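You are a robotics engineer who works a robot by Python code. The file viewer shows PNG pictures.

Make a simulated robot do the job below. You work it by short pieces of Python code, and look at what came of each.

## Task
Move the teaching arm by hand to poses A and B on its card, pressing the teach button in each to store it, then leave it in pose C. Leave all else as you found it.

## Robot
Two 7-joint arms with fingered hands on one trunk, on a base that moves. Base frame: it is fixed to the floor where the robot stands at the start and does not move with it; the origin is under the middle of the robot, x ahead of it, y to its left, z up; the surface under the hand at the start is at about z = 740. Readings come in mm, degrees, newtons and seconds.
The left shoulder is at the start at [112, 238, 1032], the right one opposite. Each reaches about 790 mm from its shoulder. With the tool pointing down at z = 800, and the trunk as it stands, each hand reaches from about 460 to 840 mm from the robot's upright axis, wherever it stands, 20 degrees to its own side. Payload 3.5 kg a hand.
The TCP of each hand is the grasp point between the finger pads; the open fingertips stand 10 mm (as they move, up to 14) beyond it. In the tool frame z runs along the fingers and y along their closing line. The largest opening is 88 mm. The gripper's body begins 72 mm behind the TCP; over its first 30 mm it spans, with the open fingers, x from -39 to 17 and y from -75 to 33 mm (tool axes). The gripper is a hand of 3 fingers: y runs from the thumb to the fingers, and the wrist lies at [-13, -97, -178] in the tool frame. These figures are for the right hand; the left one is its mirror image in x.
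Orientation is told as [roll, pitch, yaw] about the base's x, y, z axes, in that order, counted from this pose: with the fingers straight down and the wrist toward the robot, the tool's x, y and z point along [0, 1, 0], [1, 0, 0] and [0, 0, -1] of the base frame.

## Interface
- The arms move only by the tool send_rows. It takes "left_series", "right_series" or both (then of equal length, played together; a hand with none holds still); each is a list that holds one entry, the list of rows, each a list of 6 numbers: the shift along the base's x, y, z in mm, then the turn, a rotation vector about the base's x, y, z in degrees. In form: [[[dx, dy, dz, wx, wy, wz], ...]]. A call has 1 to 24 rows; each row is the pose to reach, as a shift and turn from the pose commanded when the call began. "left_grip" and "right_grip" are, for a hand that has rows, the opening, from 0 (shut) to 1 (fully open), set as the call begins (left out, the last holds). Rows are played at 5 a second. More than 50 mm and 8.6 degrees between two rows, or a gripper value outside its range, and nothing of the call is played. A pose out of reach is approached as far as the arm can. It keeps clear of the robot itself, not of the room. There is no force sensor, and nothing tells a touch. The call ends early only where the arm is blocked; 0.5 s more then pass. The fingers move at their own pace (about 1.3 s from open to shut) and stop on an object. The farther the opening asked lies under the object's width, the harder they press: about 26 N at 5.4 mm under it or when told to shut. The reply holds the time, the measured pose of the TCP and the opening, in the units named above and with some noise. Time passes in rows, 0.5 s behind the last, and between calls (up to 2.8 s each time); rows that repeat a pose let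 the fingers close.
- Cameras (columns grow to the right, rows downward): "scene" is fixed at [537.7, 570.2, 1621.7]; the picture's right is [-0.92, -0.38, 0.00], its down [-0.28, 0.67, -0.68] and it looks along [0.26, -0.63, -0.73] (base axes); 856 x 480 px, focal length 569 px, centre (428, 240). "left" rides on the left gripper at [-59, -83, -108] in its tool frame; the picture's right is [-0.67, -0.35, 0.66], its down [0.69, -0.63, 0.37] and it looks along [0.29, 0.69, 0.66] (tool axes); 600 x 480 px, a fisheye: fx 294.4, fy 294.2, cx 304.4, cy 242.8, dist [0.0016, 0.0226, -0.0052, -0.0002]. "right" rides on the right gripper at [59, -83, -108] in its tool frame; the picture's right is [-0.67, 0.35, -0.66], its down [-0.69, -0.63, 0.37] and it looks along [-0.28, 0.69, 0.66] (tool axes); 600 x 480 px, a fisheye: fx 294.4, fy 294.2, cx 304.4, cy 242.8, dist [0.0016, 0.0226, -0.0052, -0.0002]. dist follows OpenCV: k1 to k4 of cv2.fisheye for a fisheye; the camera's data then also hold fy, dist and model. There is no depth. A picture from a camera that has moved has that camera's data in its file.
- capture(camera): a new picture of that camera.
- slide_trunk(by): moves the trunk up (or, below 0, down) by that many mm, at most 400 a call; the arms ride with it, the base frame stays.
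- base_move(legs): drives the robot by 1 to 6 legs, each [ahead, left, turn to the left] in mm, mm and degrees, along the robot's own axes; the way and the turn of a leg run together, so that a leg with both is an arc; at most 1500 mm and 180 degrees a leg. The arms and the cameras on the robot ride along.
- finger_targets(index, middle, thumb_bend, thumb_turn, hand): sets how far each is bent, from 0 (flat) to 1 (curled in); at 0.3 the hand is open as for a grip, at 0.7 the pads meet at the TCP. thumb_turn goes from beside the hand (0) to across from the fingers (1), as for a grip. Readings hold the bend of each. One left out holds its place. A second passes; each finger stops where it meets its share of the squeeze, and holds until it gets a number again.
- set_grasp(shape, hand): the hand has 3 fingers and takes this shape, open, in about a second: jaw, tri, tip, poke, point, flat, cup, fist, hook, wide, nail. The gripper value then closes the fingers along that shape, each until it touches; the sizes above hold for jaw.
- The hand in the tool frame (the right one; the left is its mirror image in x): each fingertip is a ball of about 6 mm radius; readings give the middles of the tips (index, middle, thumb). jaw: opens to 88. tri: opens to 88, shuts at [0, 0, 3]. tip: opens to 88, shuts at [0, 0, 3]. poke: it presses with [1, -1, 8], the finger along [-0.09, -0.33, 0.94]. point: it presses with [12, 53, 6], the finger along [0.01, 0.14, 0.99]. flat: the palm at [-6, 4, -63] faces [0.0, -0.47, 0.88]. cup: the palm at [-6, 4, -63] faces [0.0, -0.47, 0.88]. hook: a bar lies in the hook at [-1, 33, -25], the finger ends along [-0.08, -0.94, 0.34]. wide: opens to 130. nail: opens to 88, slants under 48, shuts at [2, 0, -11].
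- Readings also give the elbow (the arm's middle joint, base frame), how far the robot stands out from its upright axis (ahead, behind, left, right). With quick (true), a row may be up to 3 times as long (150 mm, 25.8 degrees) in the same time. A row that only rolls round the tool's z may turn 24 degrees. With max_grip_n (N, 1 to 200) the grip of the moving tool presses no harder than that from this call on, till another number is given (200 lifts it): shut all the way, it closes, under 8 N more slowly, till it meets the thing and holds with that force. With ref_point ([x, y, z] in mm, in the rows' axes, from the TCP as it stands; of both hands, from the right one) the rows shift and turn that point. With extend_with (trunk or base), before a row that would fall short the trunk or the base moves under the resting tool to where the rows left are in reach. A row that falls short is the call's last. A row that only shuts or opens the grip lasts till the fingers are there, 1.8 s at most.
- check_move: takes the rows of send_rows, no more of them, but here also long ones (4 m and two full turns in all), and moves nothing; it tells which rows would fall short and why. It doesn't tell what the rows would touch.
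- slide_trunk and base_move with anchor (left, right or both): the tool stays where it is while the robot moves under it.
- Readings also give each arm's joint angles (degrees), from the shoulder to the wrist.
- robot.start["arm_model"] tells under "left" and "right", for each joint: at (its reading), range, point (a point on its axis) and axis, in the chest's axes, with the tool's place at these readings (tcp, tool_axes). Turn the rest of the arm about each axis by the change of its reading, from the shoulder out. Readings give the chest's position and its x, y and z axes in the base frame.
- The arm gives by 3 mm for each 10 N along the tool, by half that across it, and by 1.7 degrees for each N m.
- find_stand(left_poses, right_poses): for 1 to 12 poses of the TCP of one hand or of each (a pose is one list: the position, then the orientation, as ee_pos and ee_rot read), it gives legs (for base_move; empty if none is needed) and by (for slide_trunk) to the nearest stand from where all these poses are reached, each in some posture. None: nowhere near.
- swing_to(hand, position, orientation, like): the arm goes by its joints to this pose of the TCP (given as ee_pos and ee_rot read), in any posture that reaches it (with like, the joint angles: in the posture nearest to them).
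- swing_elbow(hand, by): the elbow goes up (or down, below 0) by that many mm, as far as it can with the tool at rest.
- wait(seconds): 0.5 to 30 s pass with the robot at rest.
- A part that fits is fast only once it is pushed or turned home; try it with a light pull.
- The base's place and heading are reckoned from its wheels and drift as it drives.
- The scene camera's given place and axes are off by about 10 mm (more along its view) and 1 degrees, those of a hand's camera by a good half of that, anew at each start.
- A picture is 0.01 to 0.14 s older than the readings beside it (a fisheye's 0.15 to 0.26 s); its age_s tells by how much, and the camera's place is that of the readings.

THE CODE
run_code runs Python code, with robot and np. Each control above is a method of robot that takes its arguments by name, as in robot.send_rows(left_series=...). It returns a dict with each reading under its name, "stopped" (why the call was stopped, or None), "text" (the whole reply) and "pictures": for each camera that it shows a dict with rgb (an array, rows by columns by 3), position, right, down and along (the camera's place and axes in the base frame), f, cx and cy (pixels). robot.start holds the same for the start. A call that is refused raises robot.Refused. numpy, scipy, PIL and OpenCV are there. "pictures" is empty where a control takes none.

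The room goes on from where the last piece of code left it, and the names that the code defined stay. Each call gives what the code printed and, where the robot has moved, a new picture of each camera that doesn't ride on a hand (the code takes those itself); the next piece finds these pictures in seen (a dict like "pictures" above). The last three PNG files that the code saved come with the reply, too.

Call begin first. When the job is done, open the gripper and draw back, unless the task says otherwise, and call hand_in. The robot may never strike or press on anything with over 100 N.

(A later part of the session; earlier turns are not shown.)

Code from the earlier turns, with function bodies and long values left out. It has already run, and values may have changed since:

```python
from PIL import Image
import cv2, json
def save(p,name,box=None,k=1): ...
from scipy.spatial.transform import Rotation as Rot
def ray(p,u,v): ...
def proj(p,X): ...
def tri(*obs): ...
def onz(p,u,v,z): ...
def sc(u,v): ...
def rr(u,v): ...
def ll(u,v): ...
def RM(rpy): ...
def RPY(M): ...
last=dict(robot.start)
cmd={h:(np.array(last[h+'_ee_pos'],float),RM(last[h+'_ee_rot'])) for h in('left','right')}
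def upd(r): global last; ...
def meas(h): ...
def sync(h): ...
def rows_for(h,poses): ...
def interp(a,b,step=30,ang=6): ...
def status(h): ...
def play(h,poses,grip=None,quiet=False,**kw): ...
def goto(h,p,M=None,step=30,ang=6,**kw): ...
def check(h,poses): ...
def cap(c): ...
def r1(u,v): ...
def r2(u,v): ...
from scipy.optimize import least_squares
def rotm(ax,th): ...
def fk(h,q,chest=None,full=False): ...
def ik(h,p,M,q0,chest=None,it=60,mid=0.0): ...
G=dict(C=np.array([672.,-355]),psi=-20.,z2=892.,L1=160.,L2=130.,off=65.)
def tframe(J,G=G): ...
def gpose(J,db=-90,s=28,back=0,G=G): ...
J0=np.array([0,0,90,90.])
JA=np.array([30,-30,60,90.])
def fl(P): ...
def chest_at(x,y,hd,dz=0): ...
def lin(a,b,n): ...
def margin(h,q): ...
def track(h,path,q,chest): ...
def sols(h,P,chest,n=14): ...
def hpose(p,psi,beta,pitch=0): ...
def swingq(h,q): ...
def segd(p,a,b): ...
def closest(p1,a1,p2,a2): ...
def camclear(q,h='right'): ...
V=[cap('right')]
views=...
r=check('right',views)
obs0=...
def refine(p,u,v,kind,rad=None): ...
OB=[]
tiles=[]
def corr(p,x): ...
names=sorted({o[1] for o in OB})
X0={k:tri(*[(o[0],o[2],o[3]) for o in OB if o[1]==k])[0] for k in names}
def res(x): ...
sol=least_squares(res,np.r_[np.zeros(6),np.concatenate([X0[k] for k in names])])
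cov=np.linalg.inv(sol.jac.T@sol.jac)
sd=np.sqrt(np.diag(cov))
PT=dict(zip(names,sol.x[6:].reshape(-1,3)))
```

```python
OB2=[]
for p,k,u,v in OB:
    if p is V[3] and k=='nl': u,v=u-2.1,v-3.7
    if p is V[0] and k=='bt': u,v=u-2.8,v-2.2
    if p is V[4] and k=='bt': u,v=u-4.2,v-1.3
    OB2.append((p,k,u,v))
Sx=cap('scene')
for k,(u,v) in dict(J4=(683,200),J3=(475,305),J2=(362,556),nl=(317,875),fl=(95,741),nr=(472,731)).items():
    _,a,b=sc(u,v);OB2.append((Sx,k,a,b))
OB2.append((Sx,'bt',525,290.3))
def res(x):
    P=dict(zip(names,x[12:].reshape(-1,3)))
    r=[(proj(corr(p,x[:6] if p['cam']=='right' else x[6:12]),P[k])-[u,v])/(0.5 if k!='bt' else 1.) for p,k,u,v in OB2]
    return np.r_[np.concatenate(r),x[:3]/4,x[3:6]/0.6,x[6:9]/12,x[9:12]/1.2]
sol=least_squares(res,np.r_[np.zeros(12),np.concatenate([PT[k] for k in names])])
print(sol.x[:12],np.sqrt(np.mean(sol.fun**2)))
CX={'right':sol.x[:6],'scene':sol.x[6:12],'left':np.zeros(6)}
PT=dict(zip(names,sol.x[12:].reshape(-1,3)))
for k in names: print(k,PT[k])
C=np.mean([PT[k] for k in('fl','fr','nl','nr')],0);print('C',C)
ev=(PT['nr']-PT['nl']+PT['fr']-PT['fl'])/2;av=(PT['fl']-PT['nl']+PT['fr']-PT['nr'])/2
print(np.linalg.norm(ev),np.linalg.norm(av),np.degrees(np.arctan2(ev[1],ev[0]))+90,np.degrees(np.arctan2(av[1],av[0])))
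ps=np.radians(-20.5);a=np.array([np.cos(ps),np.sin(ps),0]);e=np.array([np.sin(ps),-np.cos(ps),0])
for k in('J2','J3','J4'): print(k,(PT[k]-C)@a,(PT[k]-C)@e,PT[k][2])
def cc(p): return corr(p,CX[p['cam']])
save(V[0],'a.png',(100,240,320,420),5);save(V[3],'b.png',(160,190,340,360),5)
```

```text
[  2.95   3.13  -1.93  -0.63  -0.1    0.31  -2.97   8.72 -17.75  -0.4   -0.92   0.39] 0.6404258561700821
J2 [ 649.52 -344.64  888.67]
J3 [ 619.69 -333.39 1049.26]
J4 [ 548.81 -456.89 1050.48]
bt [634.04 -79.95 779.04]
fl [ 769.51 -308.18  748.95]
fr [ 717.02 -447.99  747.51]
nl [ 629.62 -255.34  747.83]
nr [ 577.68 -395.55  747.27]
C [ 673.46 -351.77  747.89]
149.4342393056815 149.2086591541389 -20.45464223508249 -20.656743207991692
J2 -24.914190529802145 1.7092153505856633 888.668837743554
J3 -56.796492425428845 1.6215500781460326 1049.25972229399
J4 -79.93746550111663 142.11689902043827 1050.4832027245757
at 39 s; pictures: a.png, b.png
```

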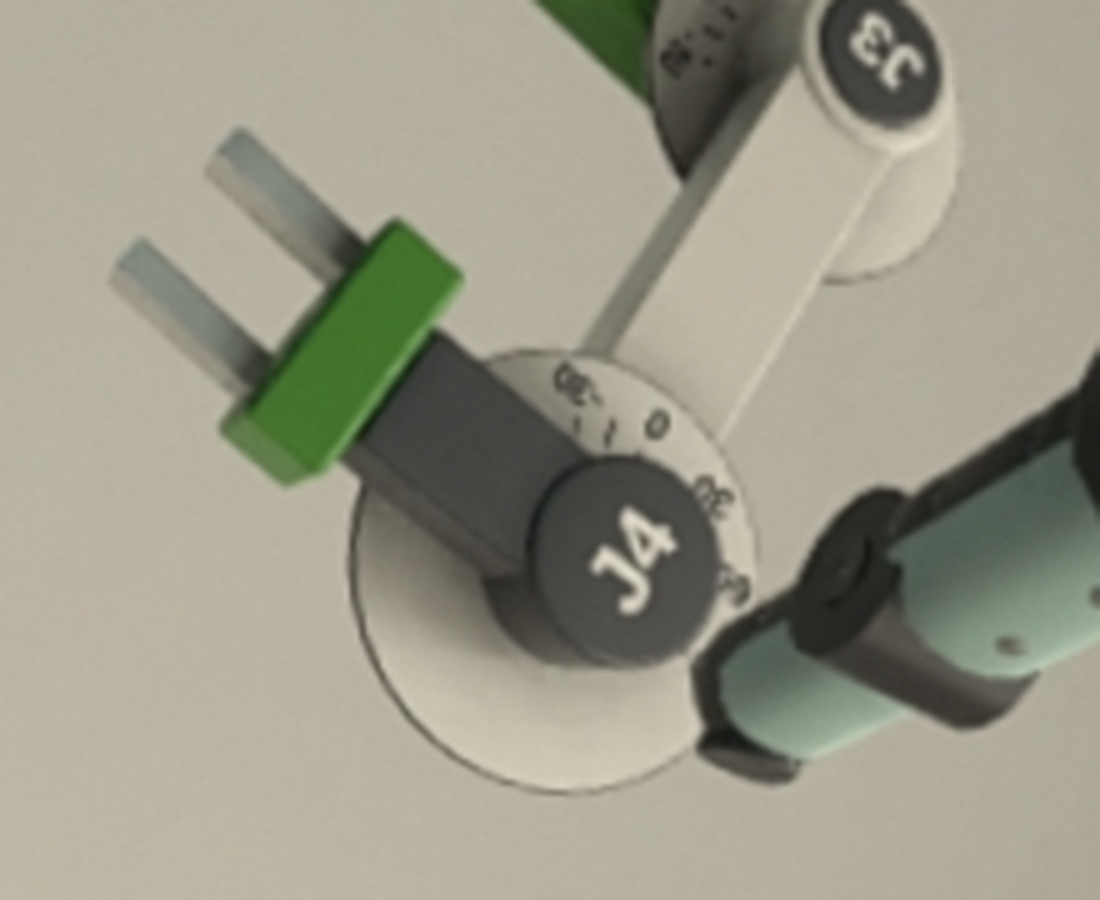

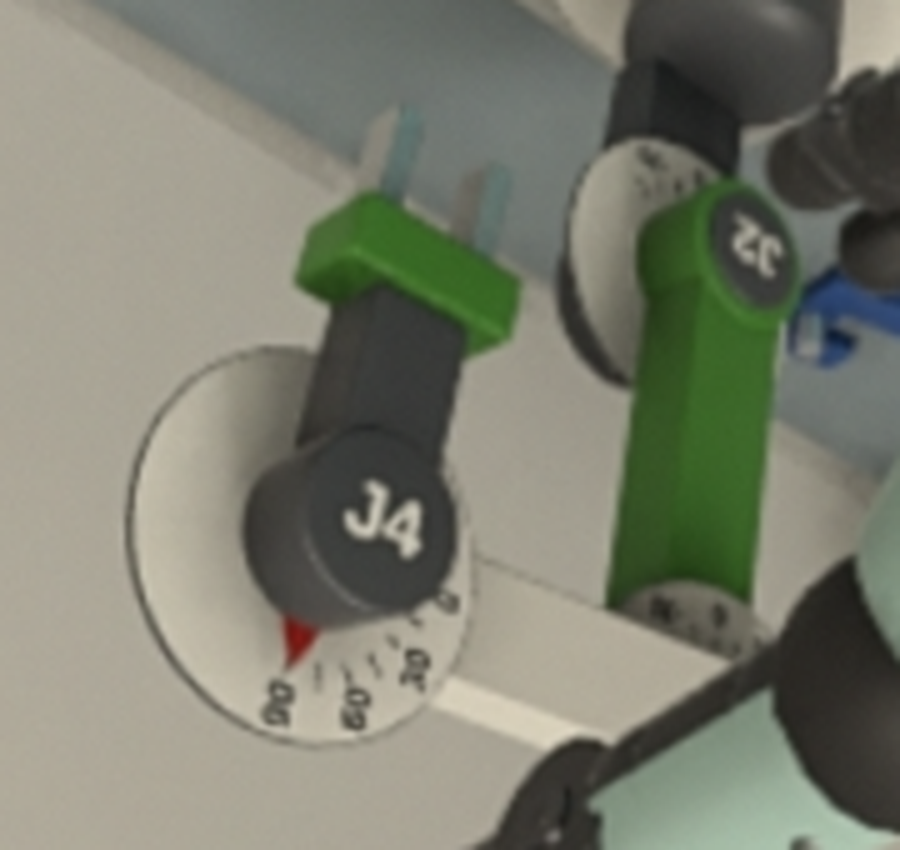

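```python
G.update(C=np.array([673.1,-352.9]),psi=-20.5,z2=889.6,L1=160.,L2=140.5,off=68.)
def wire(J,G=G):
    a,e,d,p2,p3,p4=tframe(J,G);ph=J[1]+J[2]+J[3];W=[]
    th=np.arange(0,361,10.)
    def circ(c,r): return np.array([c+r*d(t) for t in th])
    W+=[circ(p2-25*a,17),circ(p3-56*a,17),circ(p4-80*a,15.5),circ(p4-56*a,15.5),circ(p4-55*a,37)]
    u=d(ph);w=d(ph+90)
    def box(s0,s1,hw,o0,o1):
        for o in(o0,o1): W.append(np.array([p4+s*u+t*w-o*a for s,t in[(s0,-hw),(s1,-hw),(s1,hw),(s0,hw),(s0,-hw)]]))
    box(12,45,11,59,77);box(45,59,22,57,79)
    return W
def overlay(p,W,box,k):
    im=np.array(Image.fromarray(p['rgb']).crop(box).resize(((box[2]-box[0])*k,(box[3]-box[1])*k),Image.BICUBIC))
    q=cc(p)
    for w in W:
        uv=(proj(q,w)-box[:2]+0.5)*k-0.5
        cv2.polylines(im,[np.int32(uv*16)],False,(255,0,255),1,cv2.LINE_AA,4)
    return im
def around(p,X,r):
    u,v=proj(cc(p),X).round().astype(int);return (u-r,v-r,u+r,v+r)
a,e,d,p2,p3,p4=tframe(J0)
Image.fromarray(np.vstack([np.hstack([overlay(V[i],wire(J0),around(V[i],p4-68*a+20*d(180),70),5) for i in ii]) for ii in((0,1),(2,3))])).save('o.png')
```

```text
at 39 s; pictures: o.png
```

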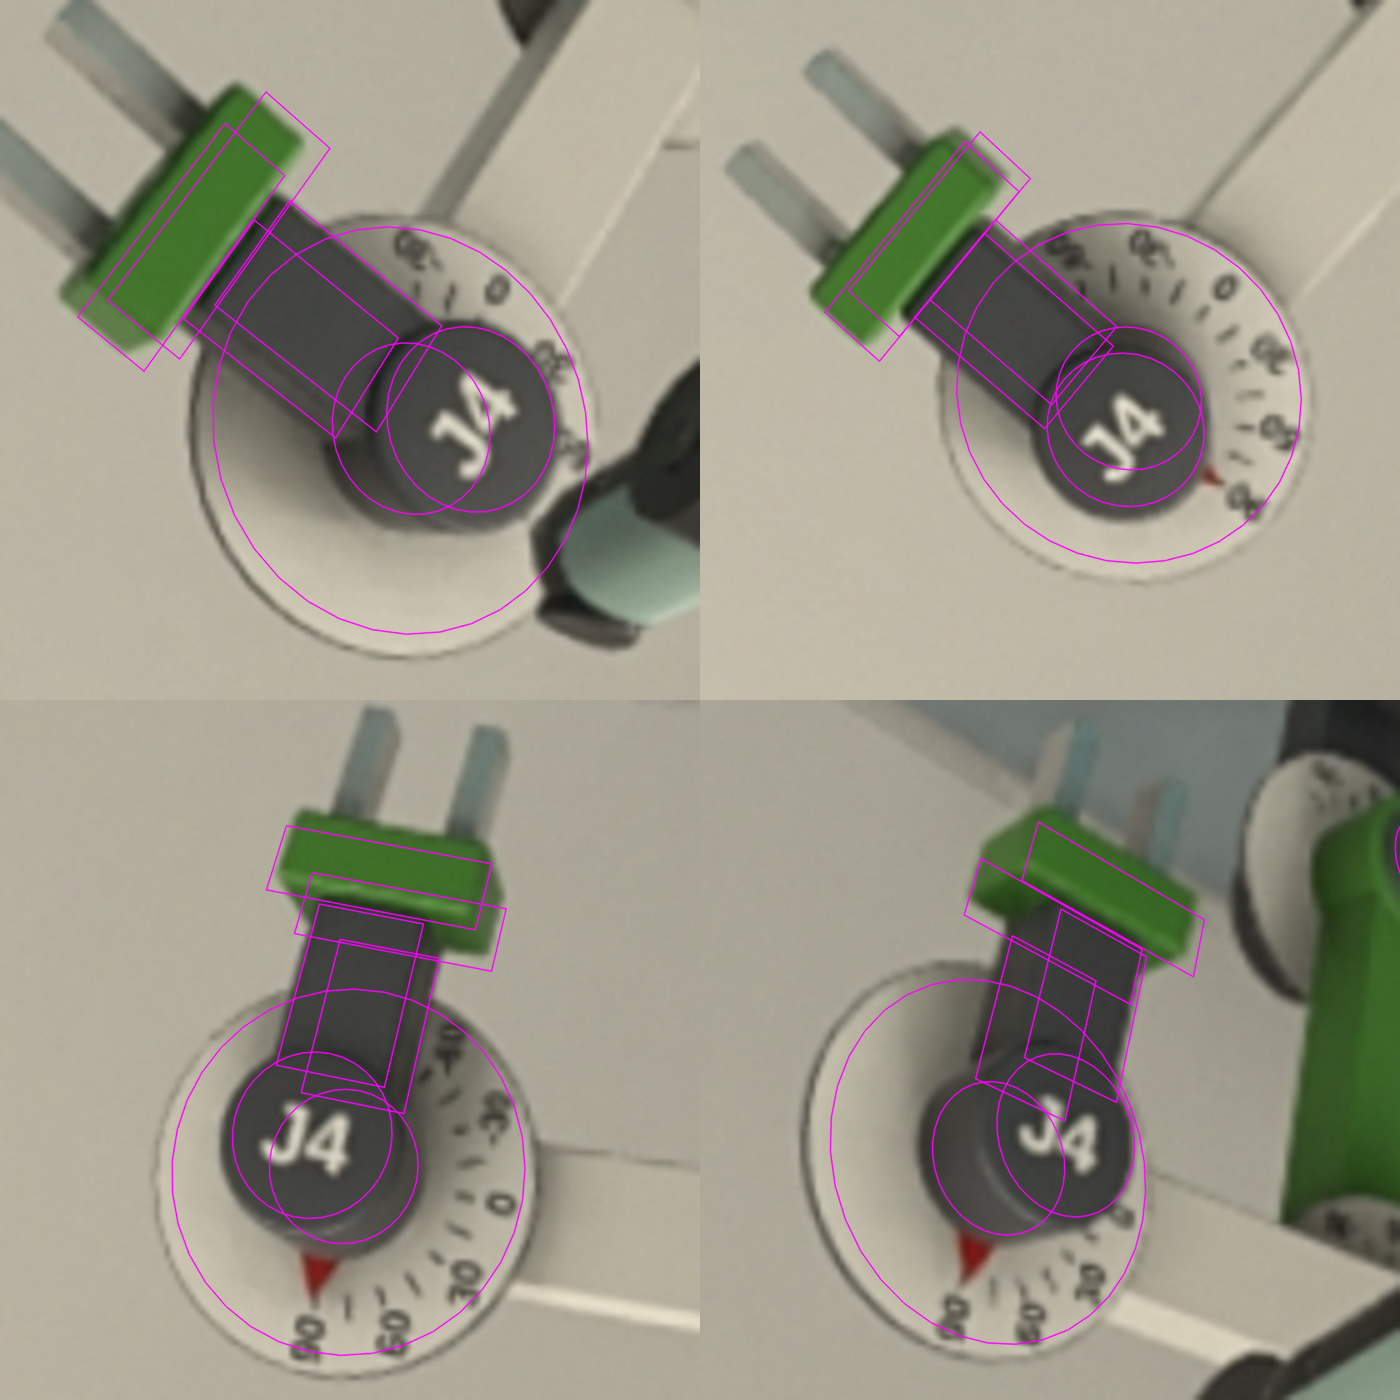

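```python
G.update(C=np.array([673.0,-353.3]),psi=-20.5,z2=890.4,L1=160.,L2=140.7,off=72.)
def wire(J,G=G):
    a,e,d,p2,p3,p4=tframe(J,G);ph=J[1]+J[2]+J[3];W=[]
    th=np.arange(0,361,10.)
    def circ(c,r): return np.array([c+r*d(t) for t in th])
    W+=[circ(p2-25*a,17),circ(p3-56*a,17),circ(p4-80*a,17),circ(p4-55*a,40)]
    u=d(ph);w=d(ph+90)
    def box(s0,s1,hw,o0,o1):
        for o in(o0,o1): W.append(np.array([p4+s*u+t*w-o*a for s,t in[(s0,-hw),(s1,-hw),(s1,hw),(s0,hw),(s0,-hw)]]))
    box(12,49,12,59,77);box(49,63,22,57,79)
    return W
S_=33
goto('right',*gpose(J0,90,S_,back=120),step=25)
goto('right',*gpose(J0,90,S_,back=45),step=15)
upd(robot.wait(seconds=0.6))
p=cap('right');pl=cap('left')
W=wire(J0)
tp,tM=p['tool']
for t in last['right_fingertips']:
    c=tp+tM@np.array(t);W.append(np.array([c+6*(np.cos(x)*p['right']+np.sin(x)*p['down']) for x in np.linspace(0,6.3,20)]))
Image.fromarray(overlay(p,W,(0,0,600,480),2)).save('r.png');save(pl,'l.png',k=1.5)
```

```text
right t 41.1 pos [ 445.5 -419.8 1017.2] rpy [-89.8  -0.1  69.6] err [ 1.62 -1.95 -0.2 ] [0.16 0.15 0.1 ] w 87.8 q [ 47.1  23.9  13.2 114.2  74.5 -69.4 -85.9] elb [  66.3 -412.9  808. ]
right t 42.6 pos [ 514.9 -446.2 1019.1] rpy [-89.9   0.   69.5] err [ 0.76 -2.08  1.7 ] [ 0.04  0.09 -0.  ] w 87.8 q [ 56.5  23.8  12.1  95.5  76.  -63.5 -97.9] elb [ 103.9 -413.8  842.4]
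at 43 s; pictures: scene, r.png, l.png
```

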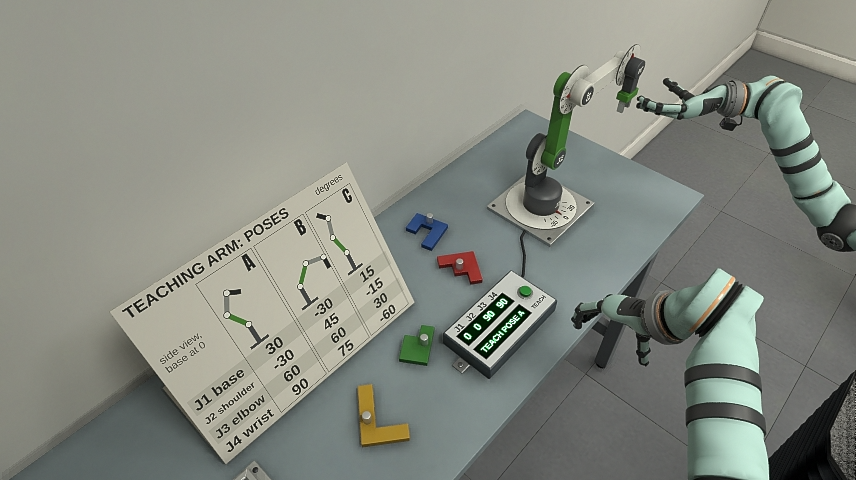

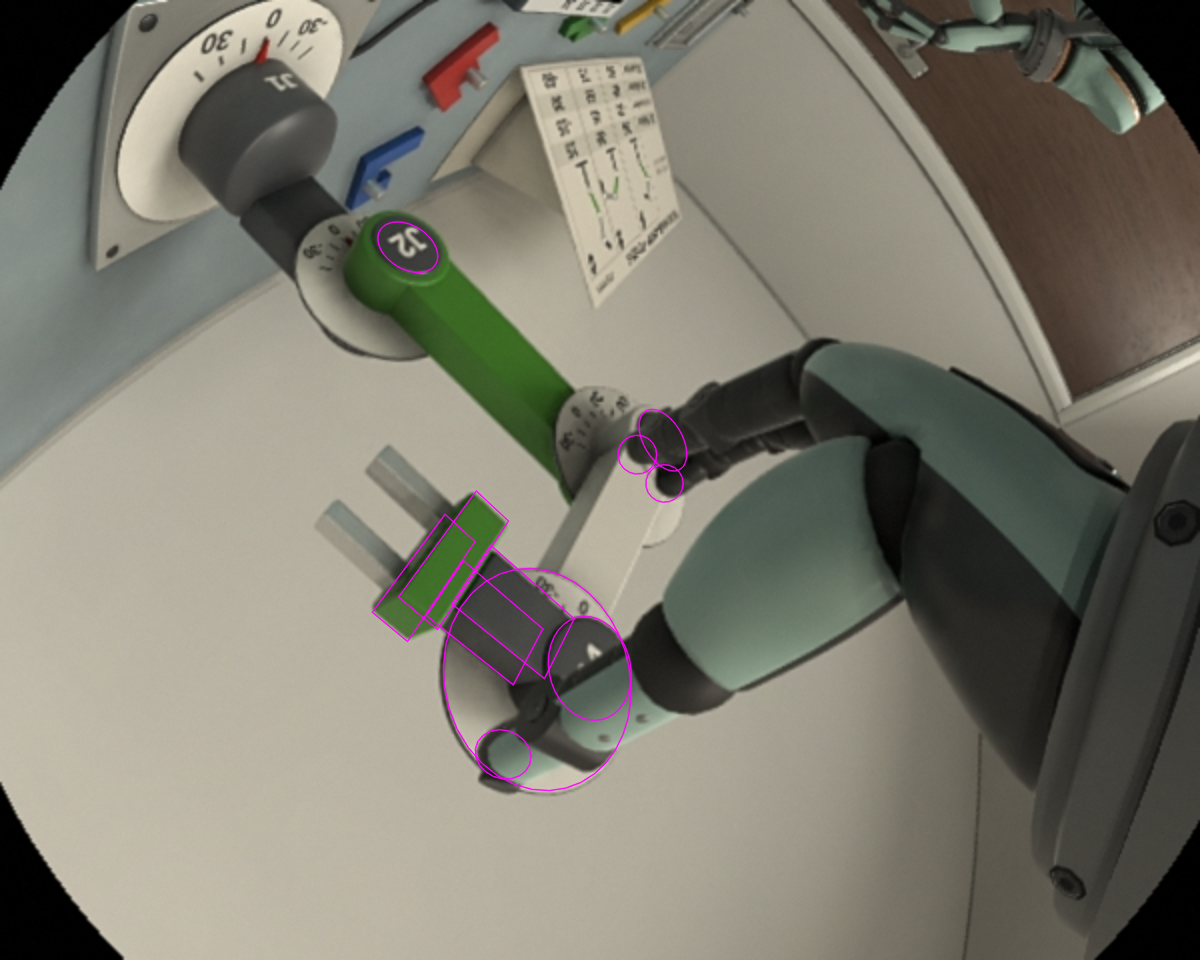

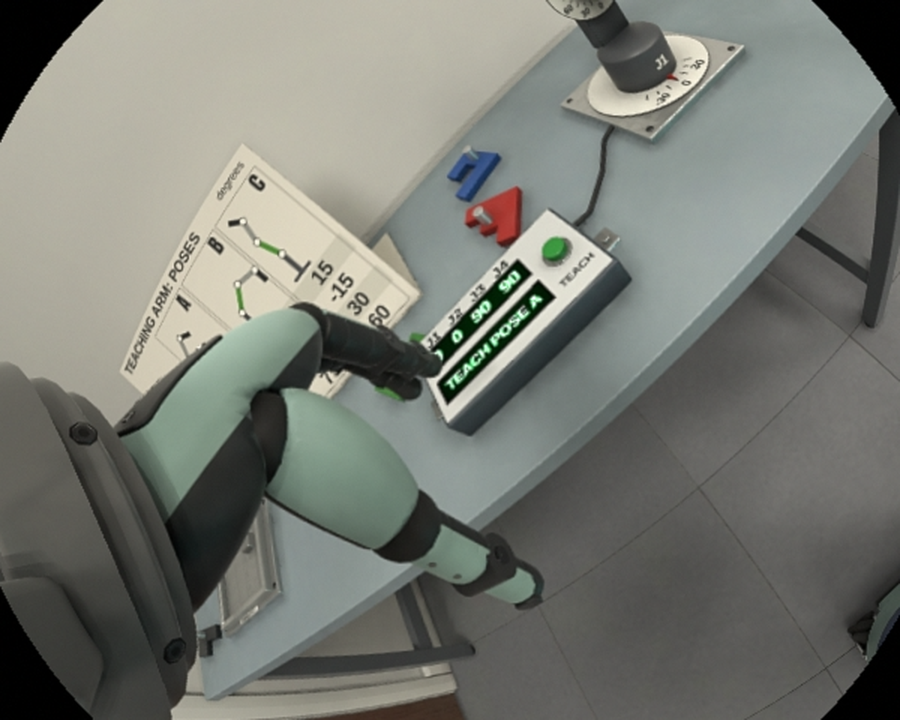

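```python
VL=[pl]
upd(robot.set_grasp(shape='poke',hand='left'));print(last['left_fingertips'])
for P,o in [((520,-30,900),(0,0,0)),((560,60,870),(0,0,-45)),((560,40,880),(0,0,-5))]:
    if not goto('left',P,o,step=25): break
    upd(robot.wait(seconds=0.6));VL.append(cap('left'))
for i in(1,2,3): save(VL[i],f'l{i}.png',k=1.5)
```

```text
[[-2.1, 3.7, 3.9], [8.0, -2.9, -37.3], [-10.0, 1.0, -30.6]]
left t 46.4 pos [518.  -28.1 901.2] rpy [ 0.2 -0.2  0. ] err [-2.   1.9  1.2] [ 0.2 -0.2  0. ] w 0.0 q [  87.5   60.9  -55.6  111.3   94.5 -119.8  124.5] elb [ 385.7  267.9 1035.4]
left t 49.1 pos [559.2  61.6 872.3] rpy [ -0.1  -0.5 -44.9] err [-0.8  1.6  2.3] [-0.42 -0.28  0.1 ] w 0.0 q [ 61.1  75.8 -33.3 104.3  96.6 -75.2  37.5] elb [ 327.7  372.4 1003.8]
left t 51.5 pos [560.7  40.7 881.6] rpy [ 0.1 -0.4 -4.9] err [0.7 0.7 1.6] [ 0.07 -0.41  0.1 ] w 0.0 q [  74.7   70.4  -46.5  109.8   85.4 -103.   100.9] elb [ 359.   328.9 1018.2]
at 52 s; pictures: scene, l1.png, l2.png, l3.png
```

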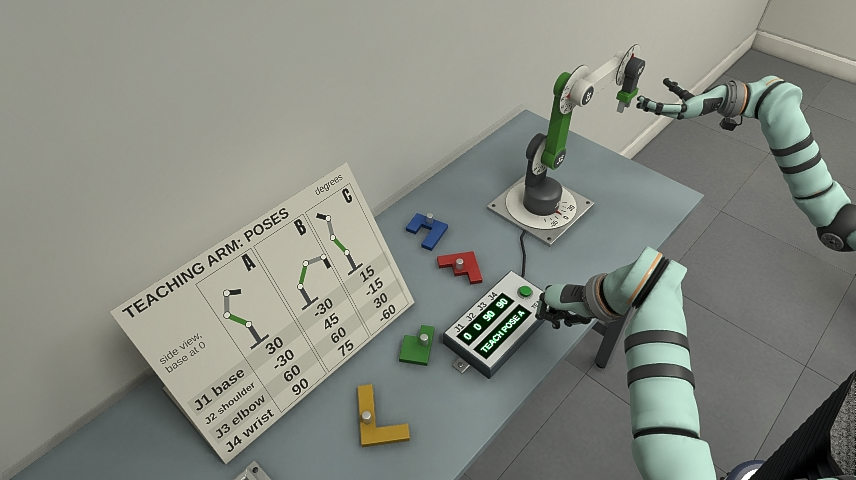

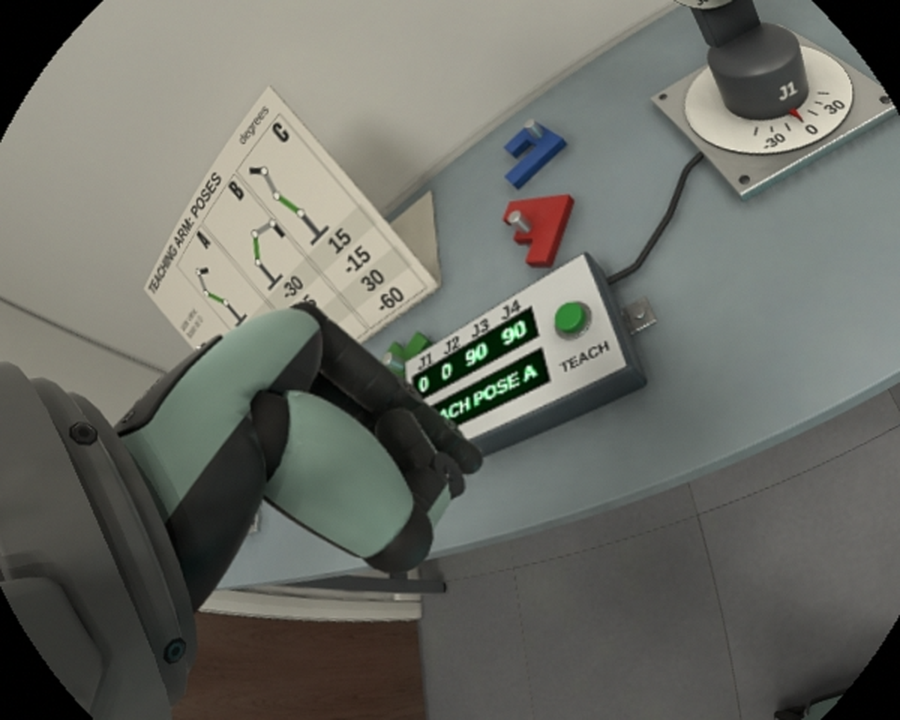

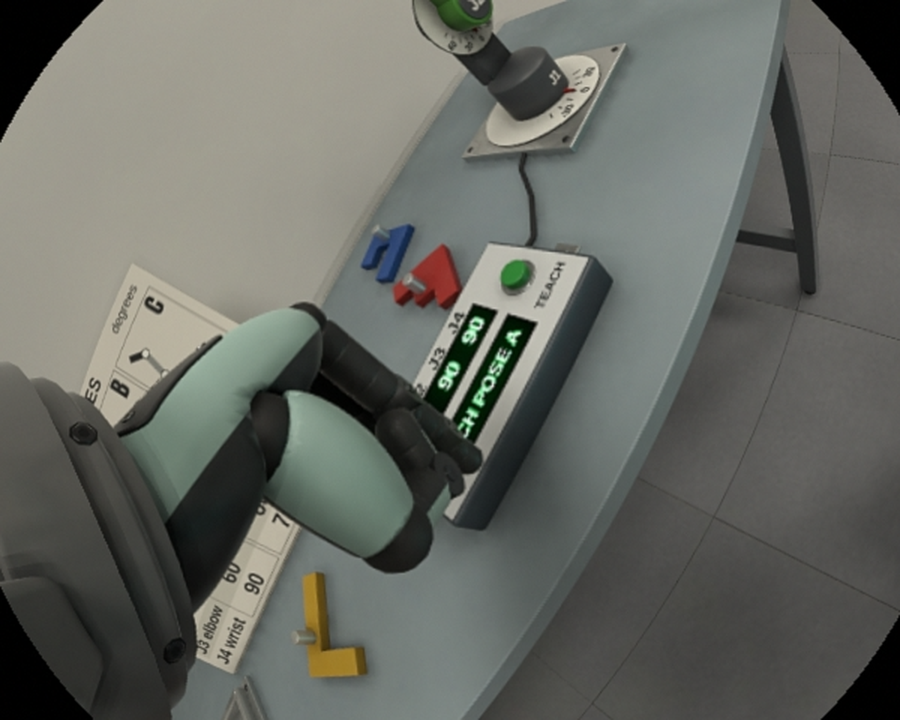

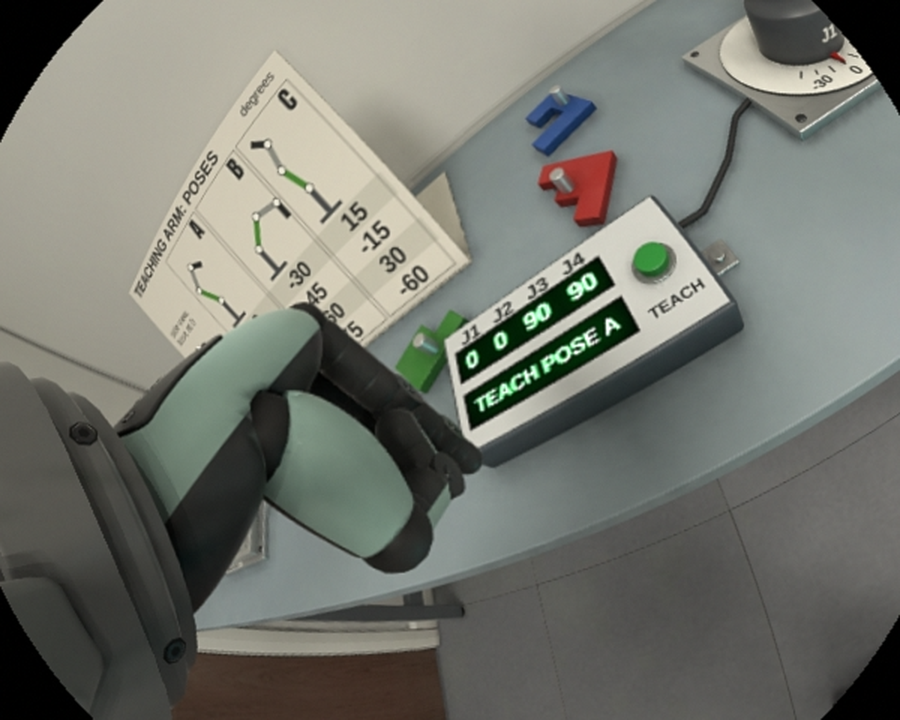

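```python
oL={0:dict(fl=(570,102),nl=(650,129),nr=(736,48),bt=(555,247),c1=(550,209),c2=(613,256)),
1:dict(fl=(663,97),nl=(745,179),nr=(885,100),bt=(569,316),c1=(586,254),c2=(630,365)),
2:dict(fl=(471,150),nl=(566,139),nr=(615,49),bt=(514,272),c1=(490,243),c2=(593,256)),
3:dict(fl=(695,54),nl=(801,118),bt=(651,257),c1=(651,197),c2=(734,299))}
OL=[]
for i,dd in oL.items():
    for k,(u,v) in dd.items():
        u0,v0=(u+.5)/1.5-.5,(v+.5)/1.5-.5
        if k in('fl','nl','nr'): u0,v0=refine(VL[i],u0,v0,k)
        OL.append((VL[i],k,u0,v0))
nm=['bt','c1','c2']
def resL(x):
    P=dict(PT);P.update(dict(zip(nm,x[6:].reshape(-1,3))))
    r=[(proj(corr(p,x[:6]),P[k])-[u,v])/0.8 for p,k,u,v in OL]
    r+=[(proj(cc(p),P[k])-[u,v])/1.5 for p,k,u,v in OB2 if k=='bt']
    return np.r_[np.concatenate(r),x[:3]/4,x[3:6]/0.6]
sl=least_squares(resL,np.r_[np.zeros(6),PT['bt'],PT['bt'],PT['bt']])
print(sl.x,np.sqrt(np.mean(sl.fun**2)),np.sqrt(np.diag(np.linalg.inv(sl.jac.T@sl.jac))))
CX['left']=sl.x[:6];BT,C1,C2=sl.x[6:].reshape(-1,3)
def rect(p,k=4):
    ps=np.radians(-20.5);a=np.array([np.cos(ps),np.sin(ps),0]);e=np.array([np.sin(ps),-np.cos(ps),0])
    o=np.r_[BT[:2],C1[2]]
    us=np.arange(-160,30,1/k);vs=np.arange(50,-60,-1/k)
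    X=o+us[None,:,None]*e+vs[:,None,None]*a
    uv=proj(cc(p),X.reshape(-1,3)).reshape(len(vs),len(us),2).astype(np.float32)
    return cv2.remap(p['rgb'],uv[...,0],uv[...,1],cv2.INTER_CUBIC)
def look(J=None,name='k.png'):
    global pr,pl
    pr=cap('right');pl=cap('left')
    im=Image.new('RGB',(1960,960))
    im.paste(Image.fromarray(overlay(pr,wire(J) if J is not None else [],(0,0,600,480),2)),(0,0))
    im.paste(Image.fromarray(rect(pl)),(1200,0))
    ps=cap('scene');im.paste(Image.fromarray(ps['rgb']).crop((470,0,756,195)).resize((760,520),Image.LANCZOS),(1200,440))
    im.save(name)
goto('right',*gpose(J0,90,S_,back=0),step=8)
play('right',[cmd['right']]*2)
look(J0,'k0.png')
```

```text
[   2.75   -1.62   -4.25    0.11    0.15    0.08  632.35  -82.31  779.95  672.61 -124.63  770.28  576.01  -89.7   772.21] 0.8463591731915345 [1.6  1.36 1.27 0.17 0.21 0.18 0.94 0.73 1.2  1.88 1.19 2.12 0.94 1.01 1.81]
right t 53.6 pos [ 557.9 -458.9 1019.6] rpy [-89.9   0.   69.6] err [1.61 0.97 2.2 ] [0.03 0.09 0.1 ] w 87.8 q [  63.3   22.9   12.4   82.2   77.6  -60.3 -107. ] elb [ 133.  -407.4  866.1]
right t 54.0 pos [ 557.6 -459.1 1019.5] rpy [-89.9   0.   69.5] err [1.31 0.77 2.1 ] [ 0.04  0.09 -0.  ] w 87.8 q [  63.3   22.9   12.4   82.3   77.5  -60.3 -106.9] elb [ 130.4 -407.5  865.2]
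at 54 s; pictures: scene, k0.png
```

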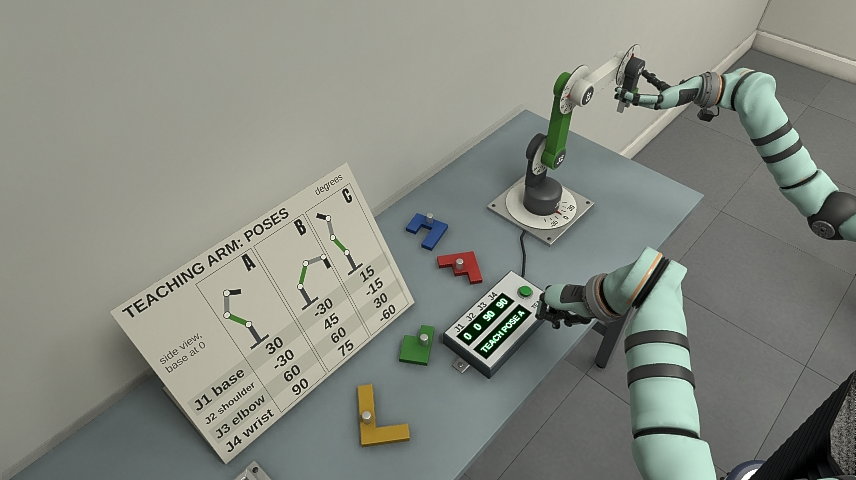

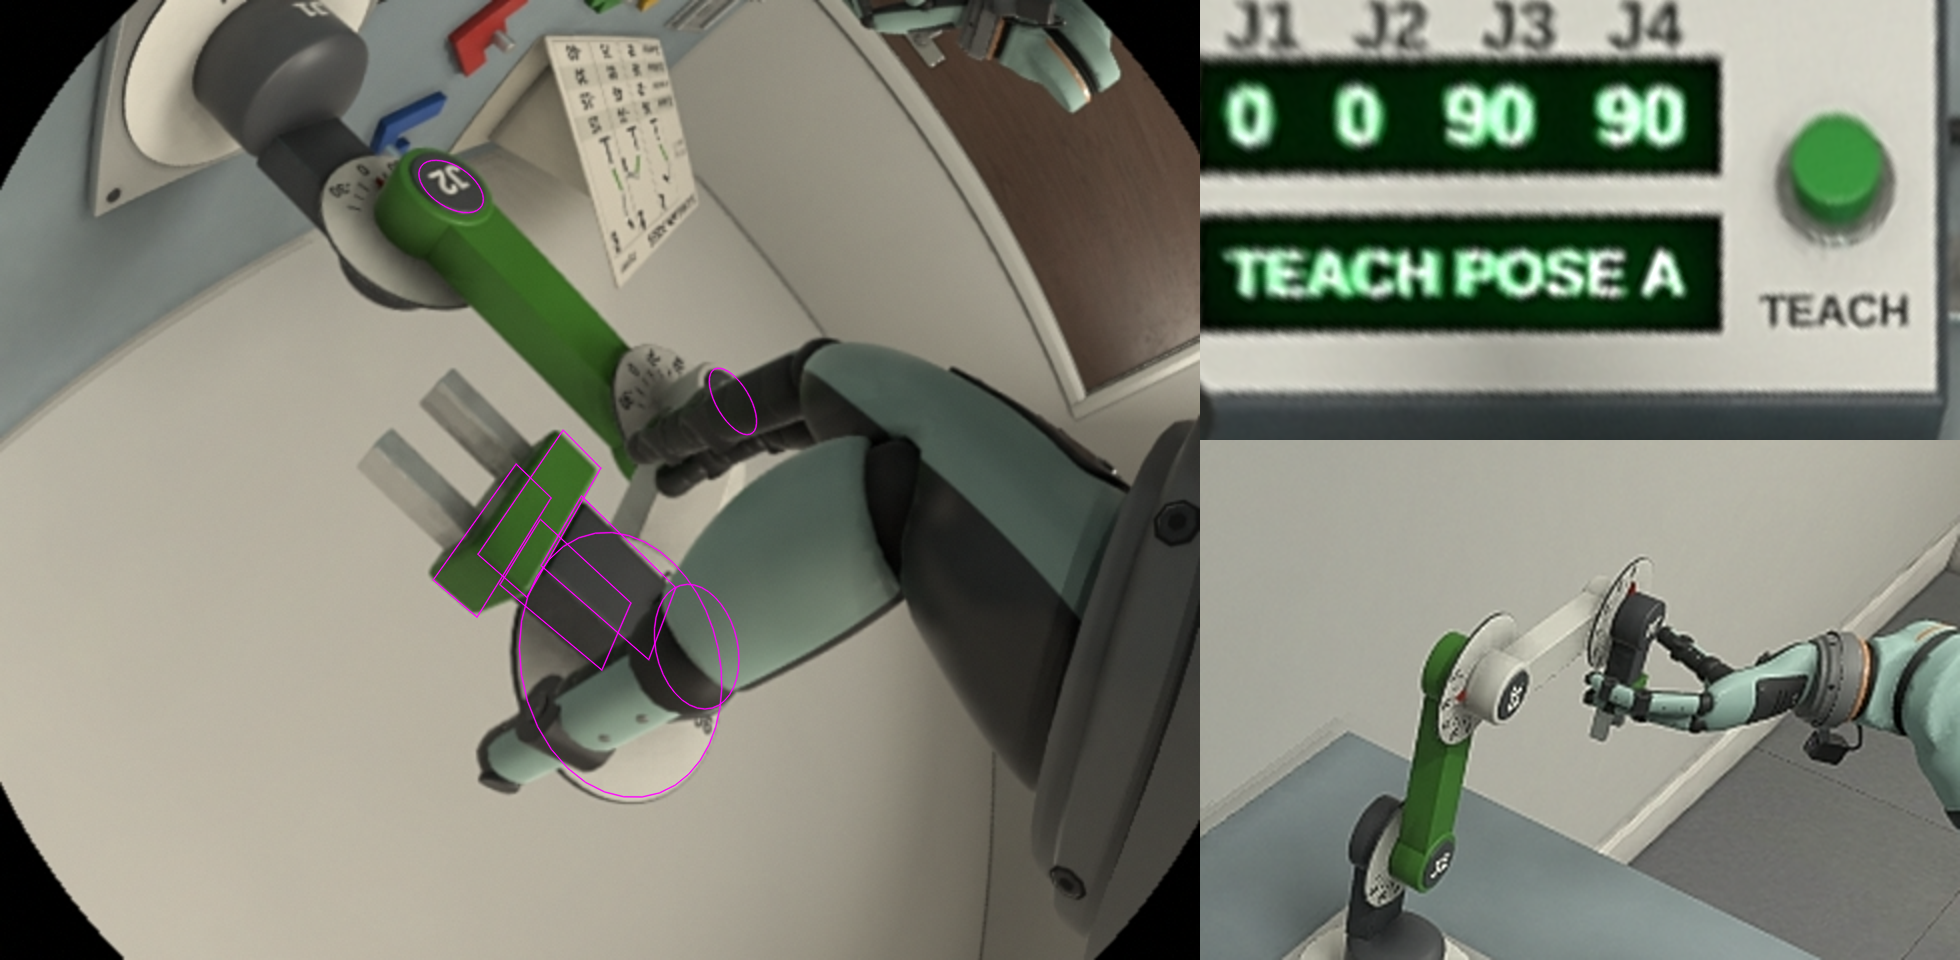

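```python
def rect(p,k=3.6):
    ps=np.radians(-20.5);a=np.array([np.cos(ps),np.sin(ps),0]);e=np.array([np.sin(ps),-np.cos(ps),0])
    o=np.r_[BT[:2],C1[2]]
    us=np.arange(-180,30,1/k);vs=np.arange(58,-60,-1/k)
    X=o+us[None,:,None]*e+vs[:,None,None]*a
    uv=proj(cc(p),X.reshape(-1,3)).reshape(len(vs),len(us),2).astype(np.float32)
    return cv2.remap(p['rgb'],uv[...,0],uv[...,1],cv2.INTER_CUBIC)
play('right',[cmd['right']]*2,grip=0.55)
play('right',[cmd['right']]*6,grip=0.0)
print(last['right_fingertips'],last['right_bend'])
look(J0)
```

```text
right t 55.7 pos [ 557.5 -459.1 1019.5] rpy [-89.9   0.   69.5] err [1.21 0.77 2.1 ] [ 0.04  0.09 -0.  ] w 47.8 q [  63.2   22.9   12.4   82.3   77.5  -60.3 -106.8] elb [ 130.4 -407.5  865.2]
right t 58.9 pos [ 557.8 -459.2 1019.3] rpy [-89.9   0.   69.5] err [1.51 0.67 1.9 ] [ 0.04  0.09 -0.  ] w 15.7 q [  63.3   22.9   12.4   82.3   77.6  -60.4 -106.8] elb [ 133.3 -404.9  867.3]
[[3.8, 13.6, 2.9], [-8.1, 14.5, 2.6], [0.4, -17.4, 1.9]] [0.63, 0.63, 0.6, 1.0]
at 59 s; pictures: scene, k.png
```

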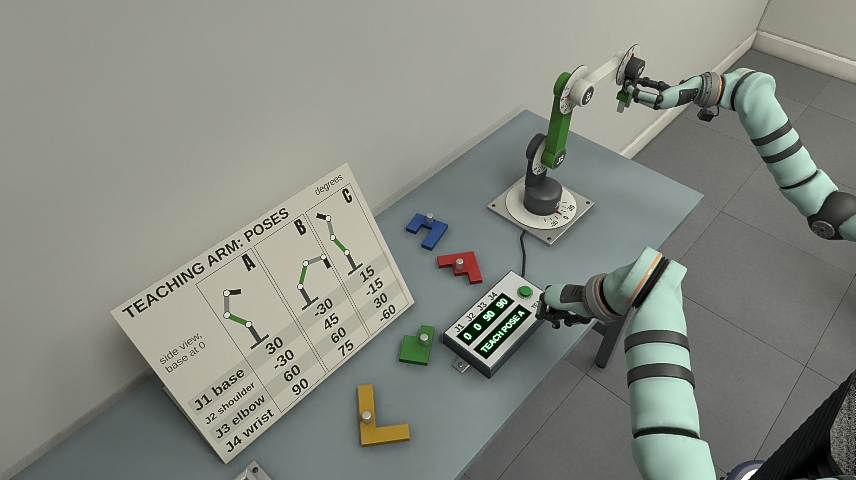

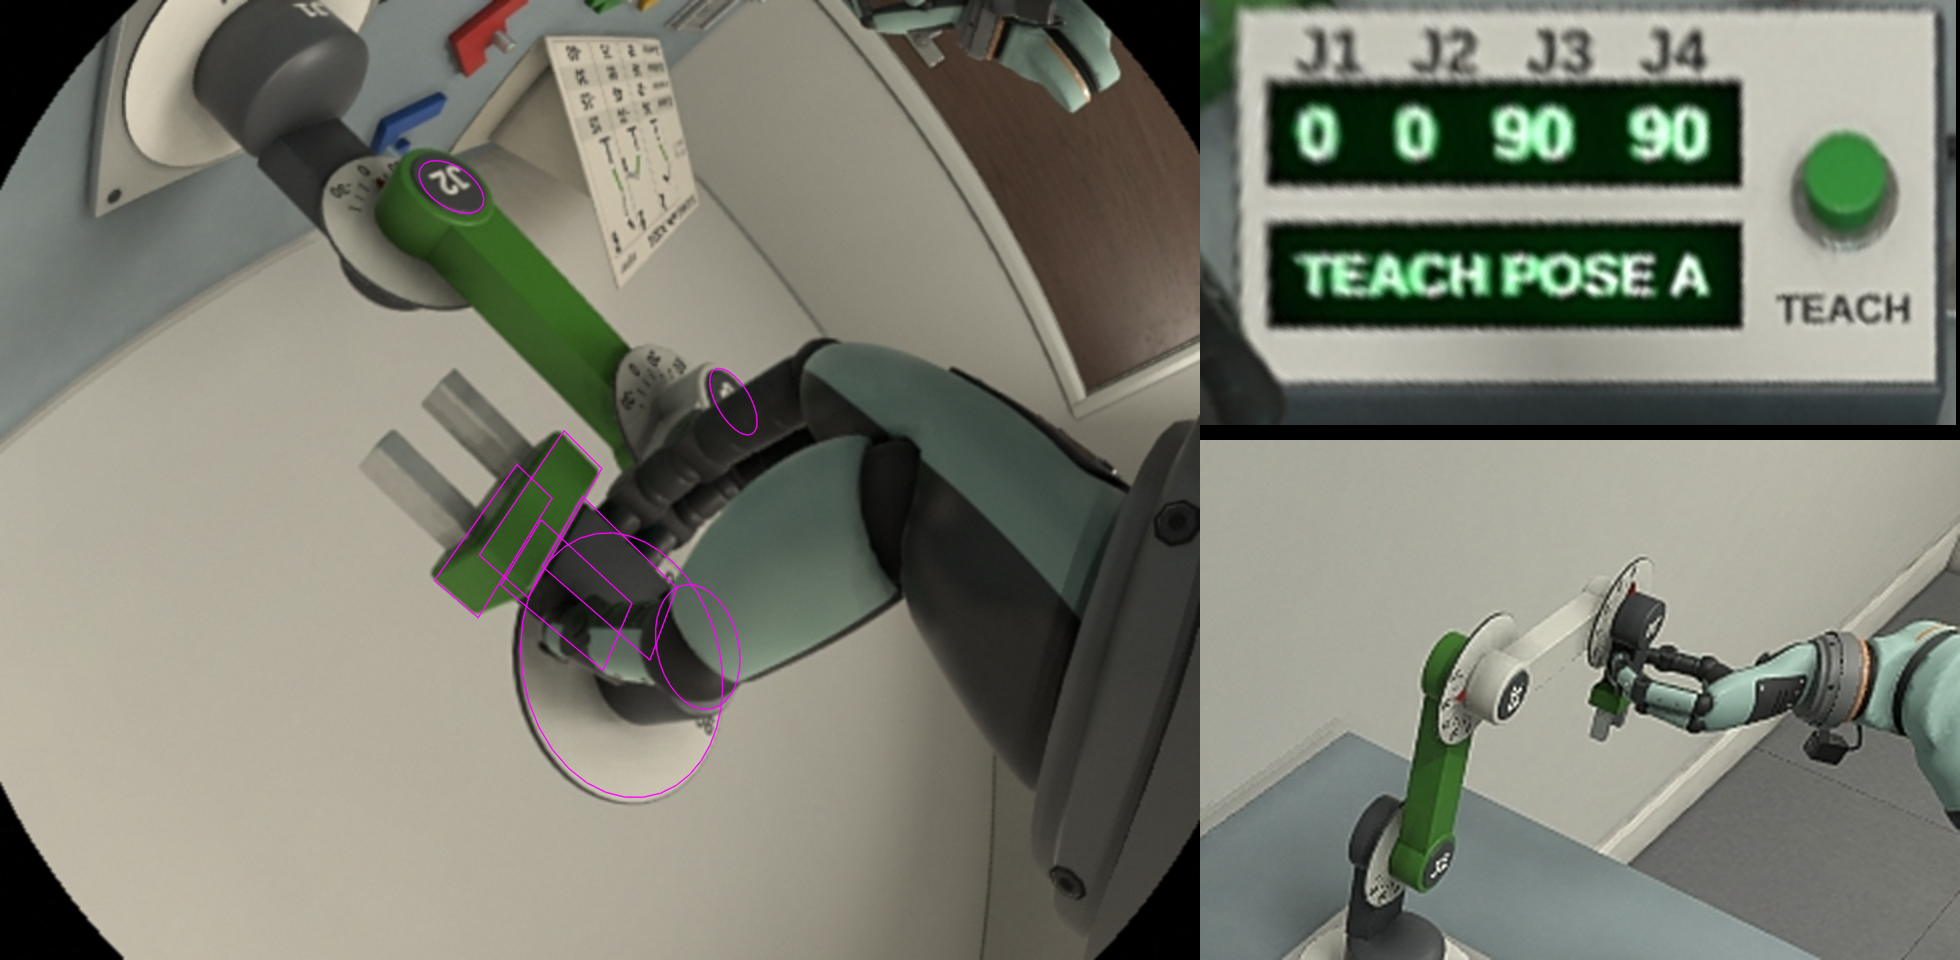

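```python
Jc=J0.copy();DB=90
def guide(J,deg=2.5,mm=12):
    global Jc
    J=np.array(J,float)
    P0,P1=gpose(Jc,DB,S_),gpose(J,DB,S_)
    dphi=abs((J-Jc)[1:].sum())
    n=int(np.ceil(max(np.abs(J-Jc).max()/deg,dphi/(deg*1.6),np.linalg.norm(P1[0]-P0[0])/mm,1)))
    path=[gpose(x,DB,S_) for x in lin(Jc,J,n)]
    ok=play('right',path+[path[-1]])
    if ok: Jc=J
    print('J cmd',Jc,'tips',last['right_fingertips'])
    return ok
guide([10,-10,80,90],deg=1.5)
look(Jc)
```

```text
right t 61.2 pos [ 578.9 -455.1 1064.1] rpy [-89.9  19.9  79.6] err [-2.22 -1.14 -0.98] [0.12 0.07 0.07] w 15.5 q [  77.5   31.     6.1   67.4   88.8  -75.9 -117.6] elb [ 161.6 -432.   948.2]
J cmd [ 10. -10.  80.  90.] tips [[3.8, 13.6, 2.9], [-10.9, 13.4, 3.6], [0.4, -17.4, 1.9]]
at 61 s; pictures: scene, k.png
```

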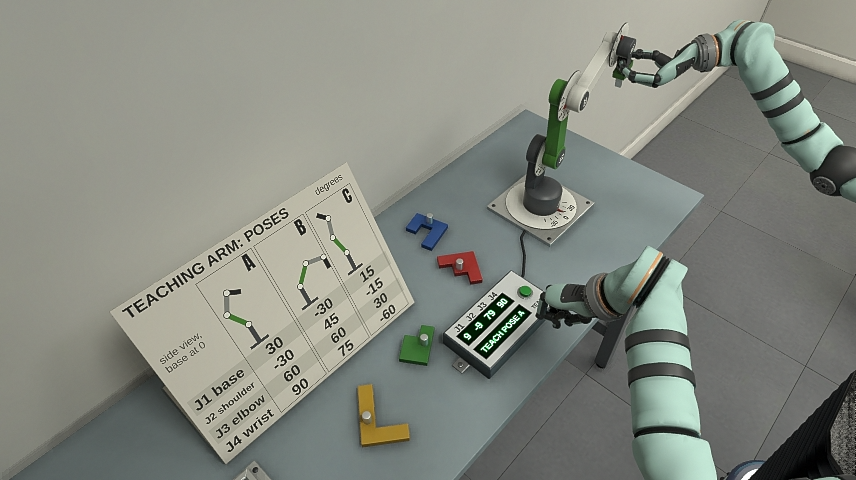

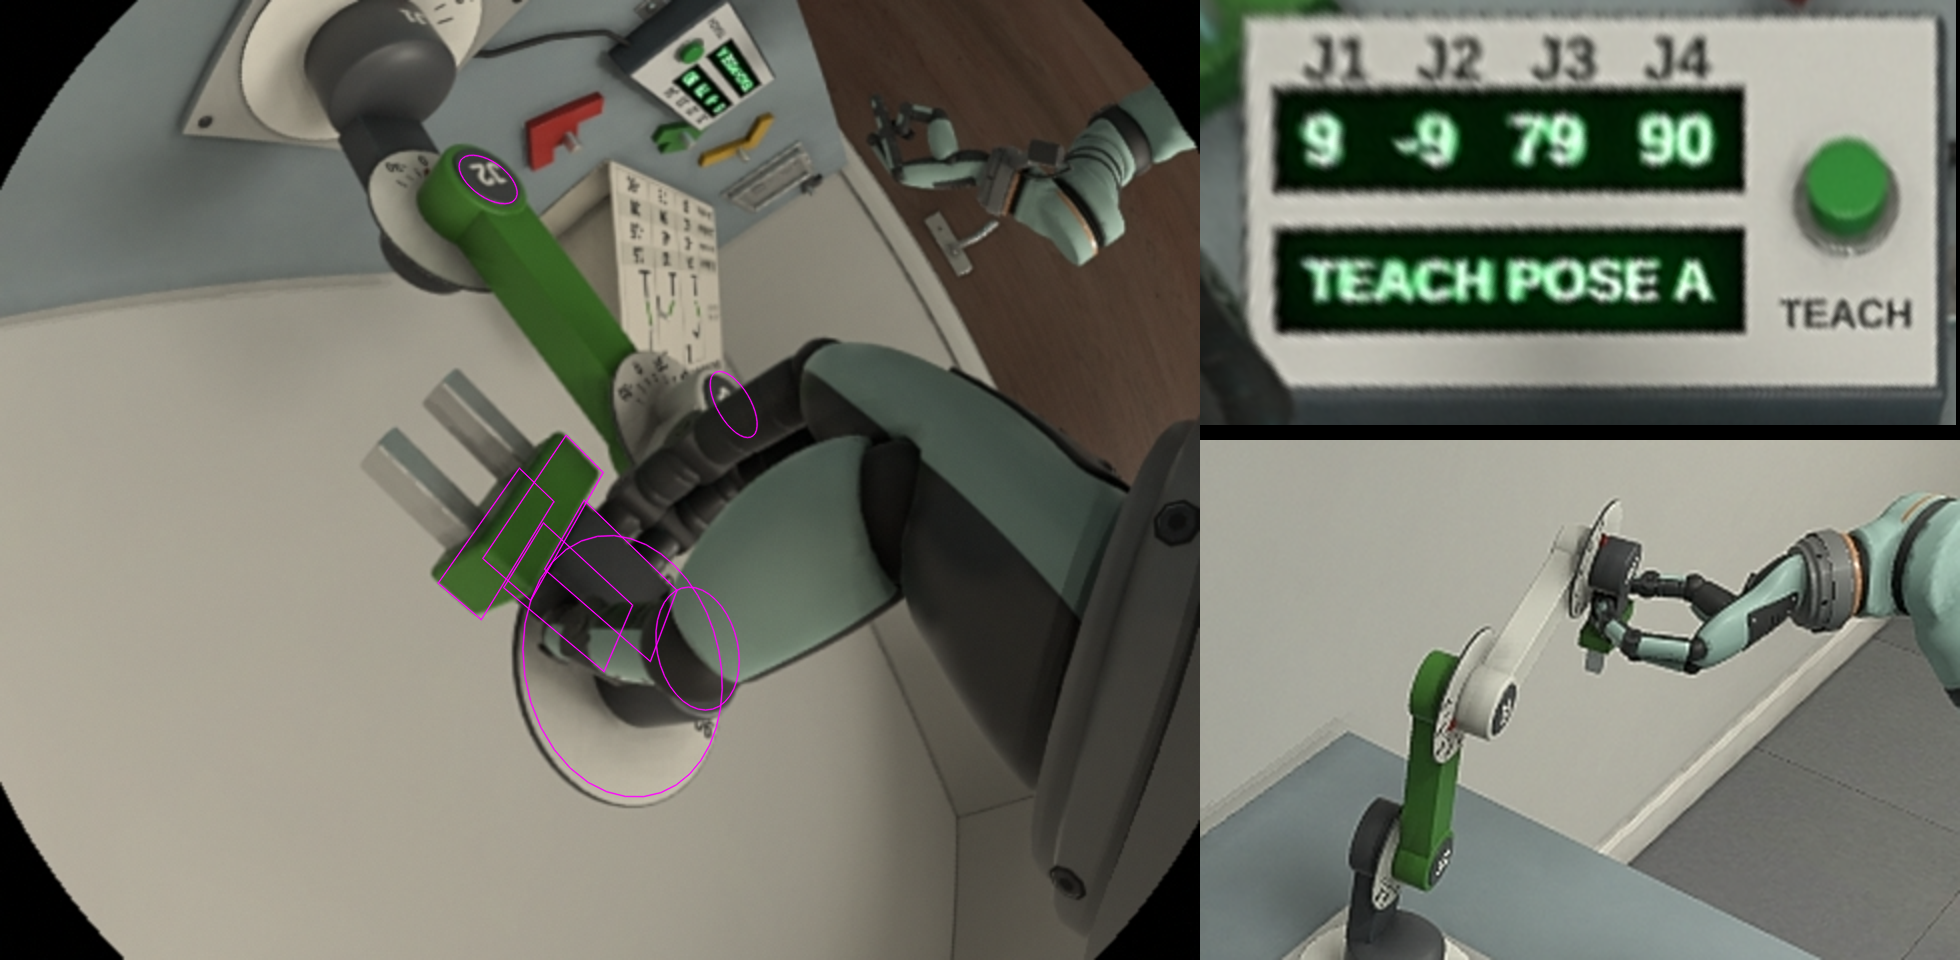

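```python
r=check('right',[gpose(x,DB,S_) for x in lin(Jc,JA,10)]);print(r['text'])
if 'every row' in r['text']:
    guide(JA,deg=1.5)
look(Jc)
```

```text
every row is in reach
right fingertips at the last pose, as now bent (base frame): [[608.0, -380.0, 1121.0], [606.0, -368.0, 1128.0], [609.0, -392.0, 1149.0]]
right t 65.2 pos [ 603.  -386.6 1134.3] rpy [-90.   59.7  99.3] err [-2.11 -2.75 -0.01] [ 0.3   0.05 -0.2 ] w 15.2 q [ 100.2   30.8   -4.6   47.5   91.8  -96.2 -143.5] elb [ 198.5 -401.  1061.2]
J cmd [ 30. -30.  60.  90.] tips [[3.4, 13.6, 3.7], [-10.4, 13.9, 3.5], [0.4, -15.6, 2.3]]
at 65 s; pictures: scene, k.png
```

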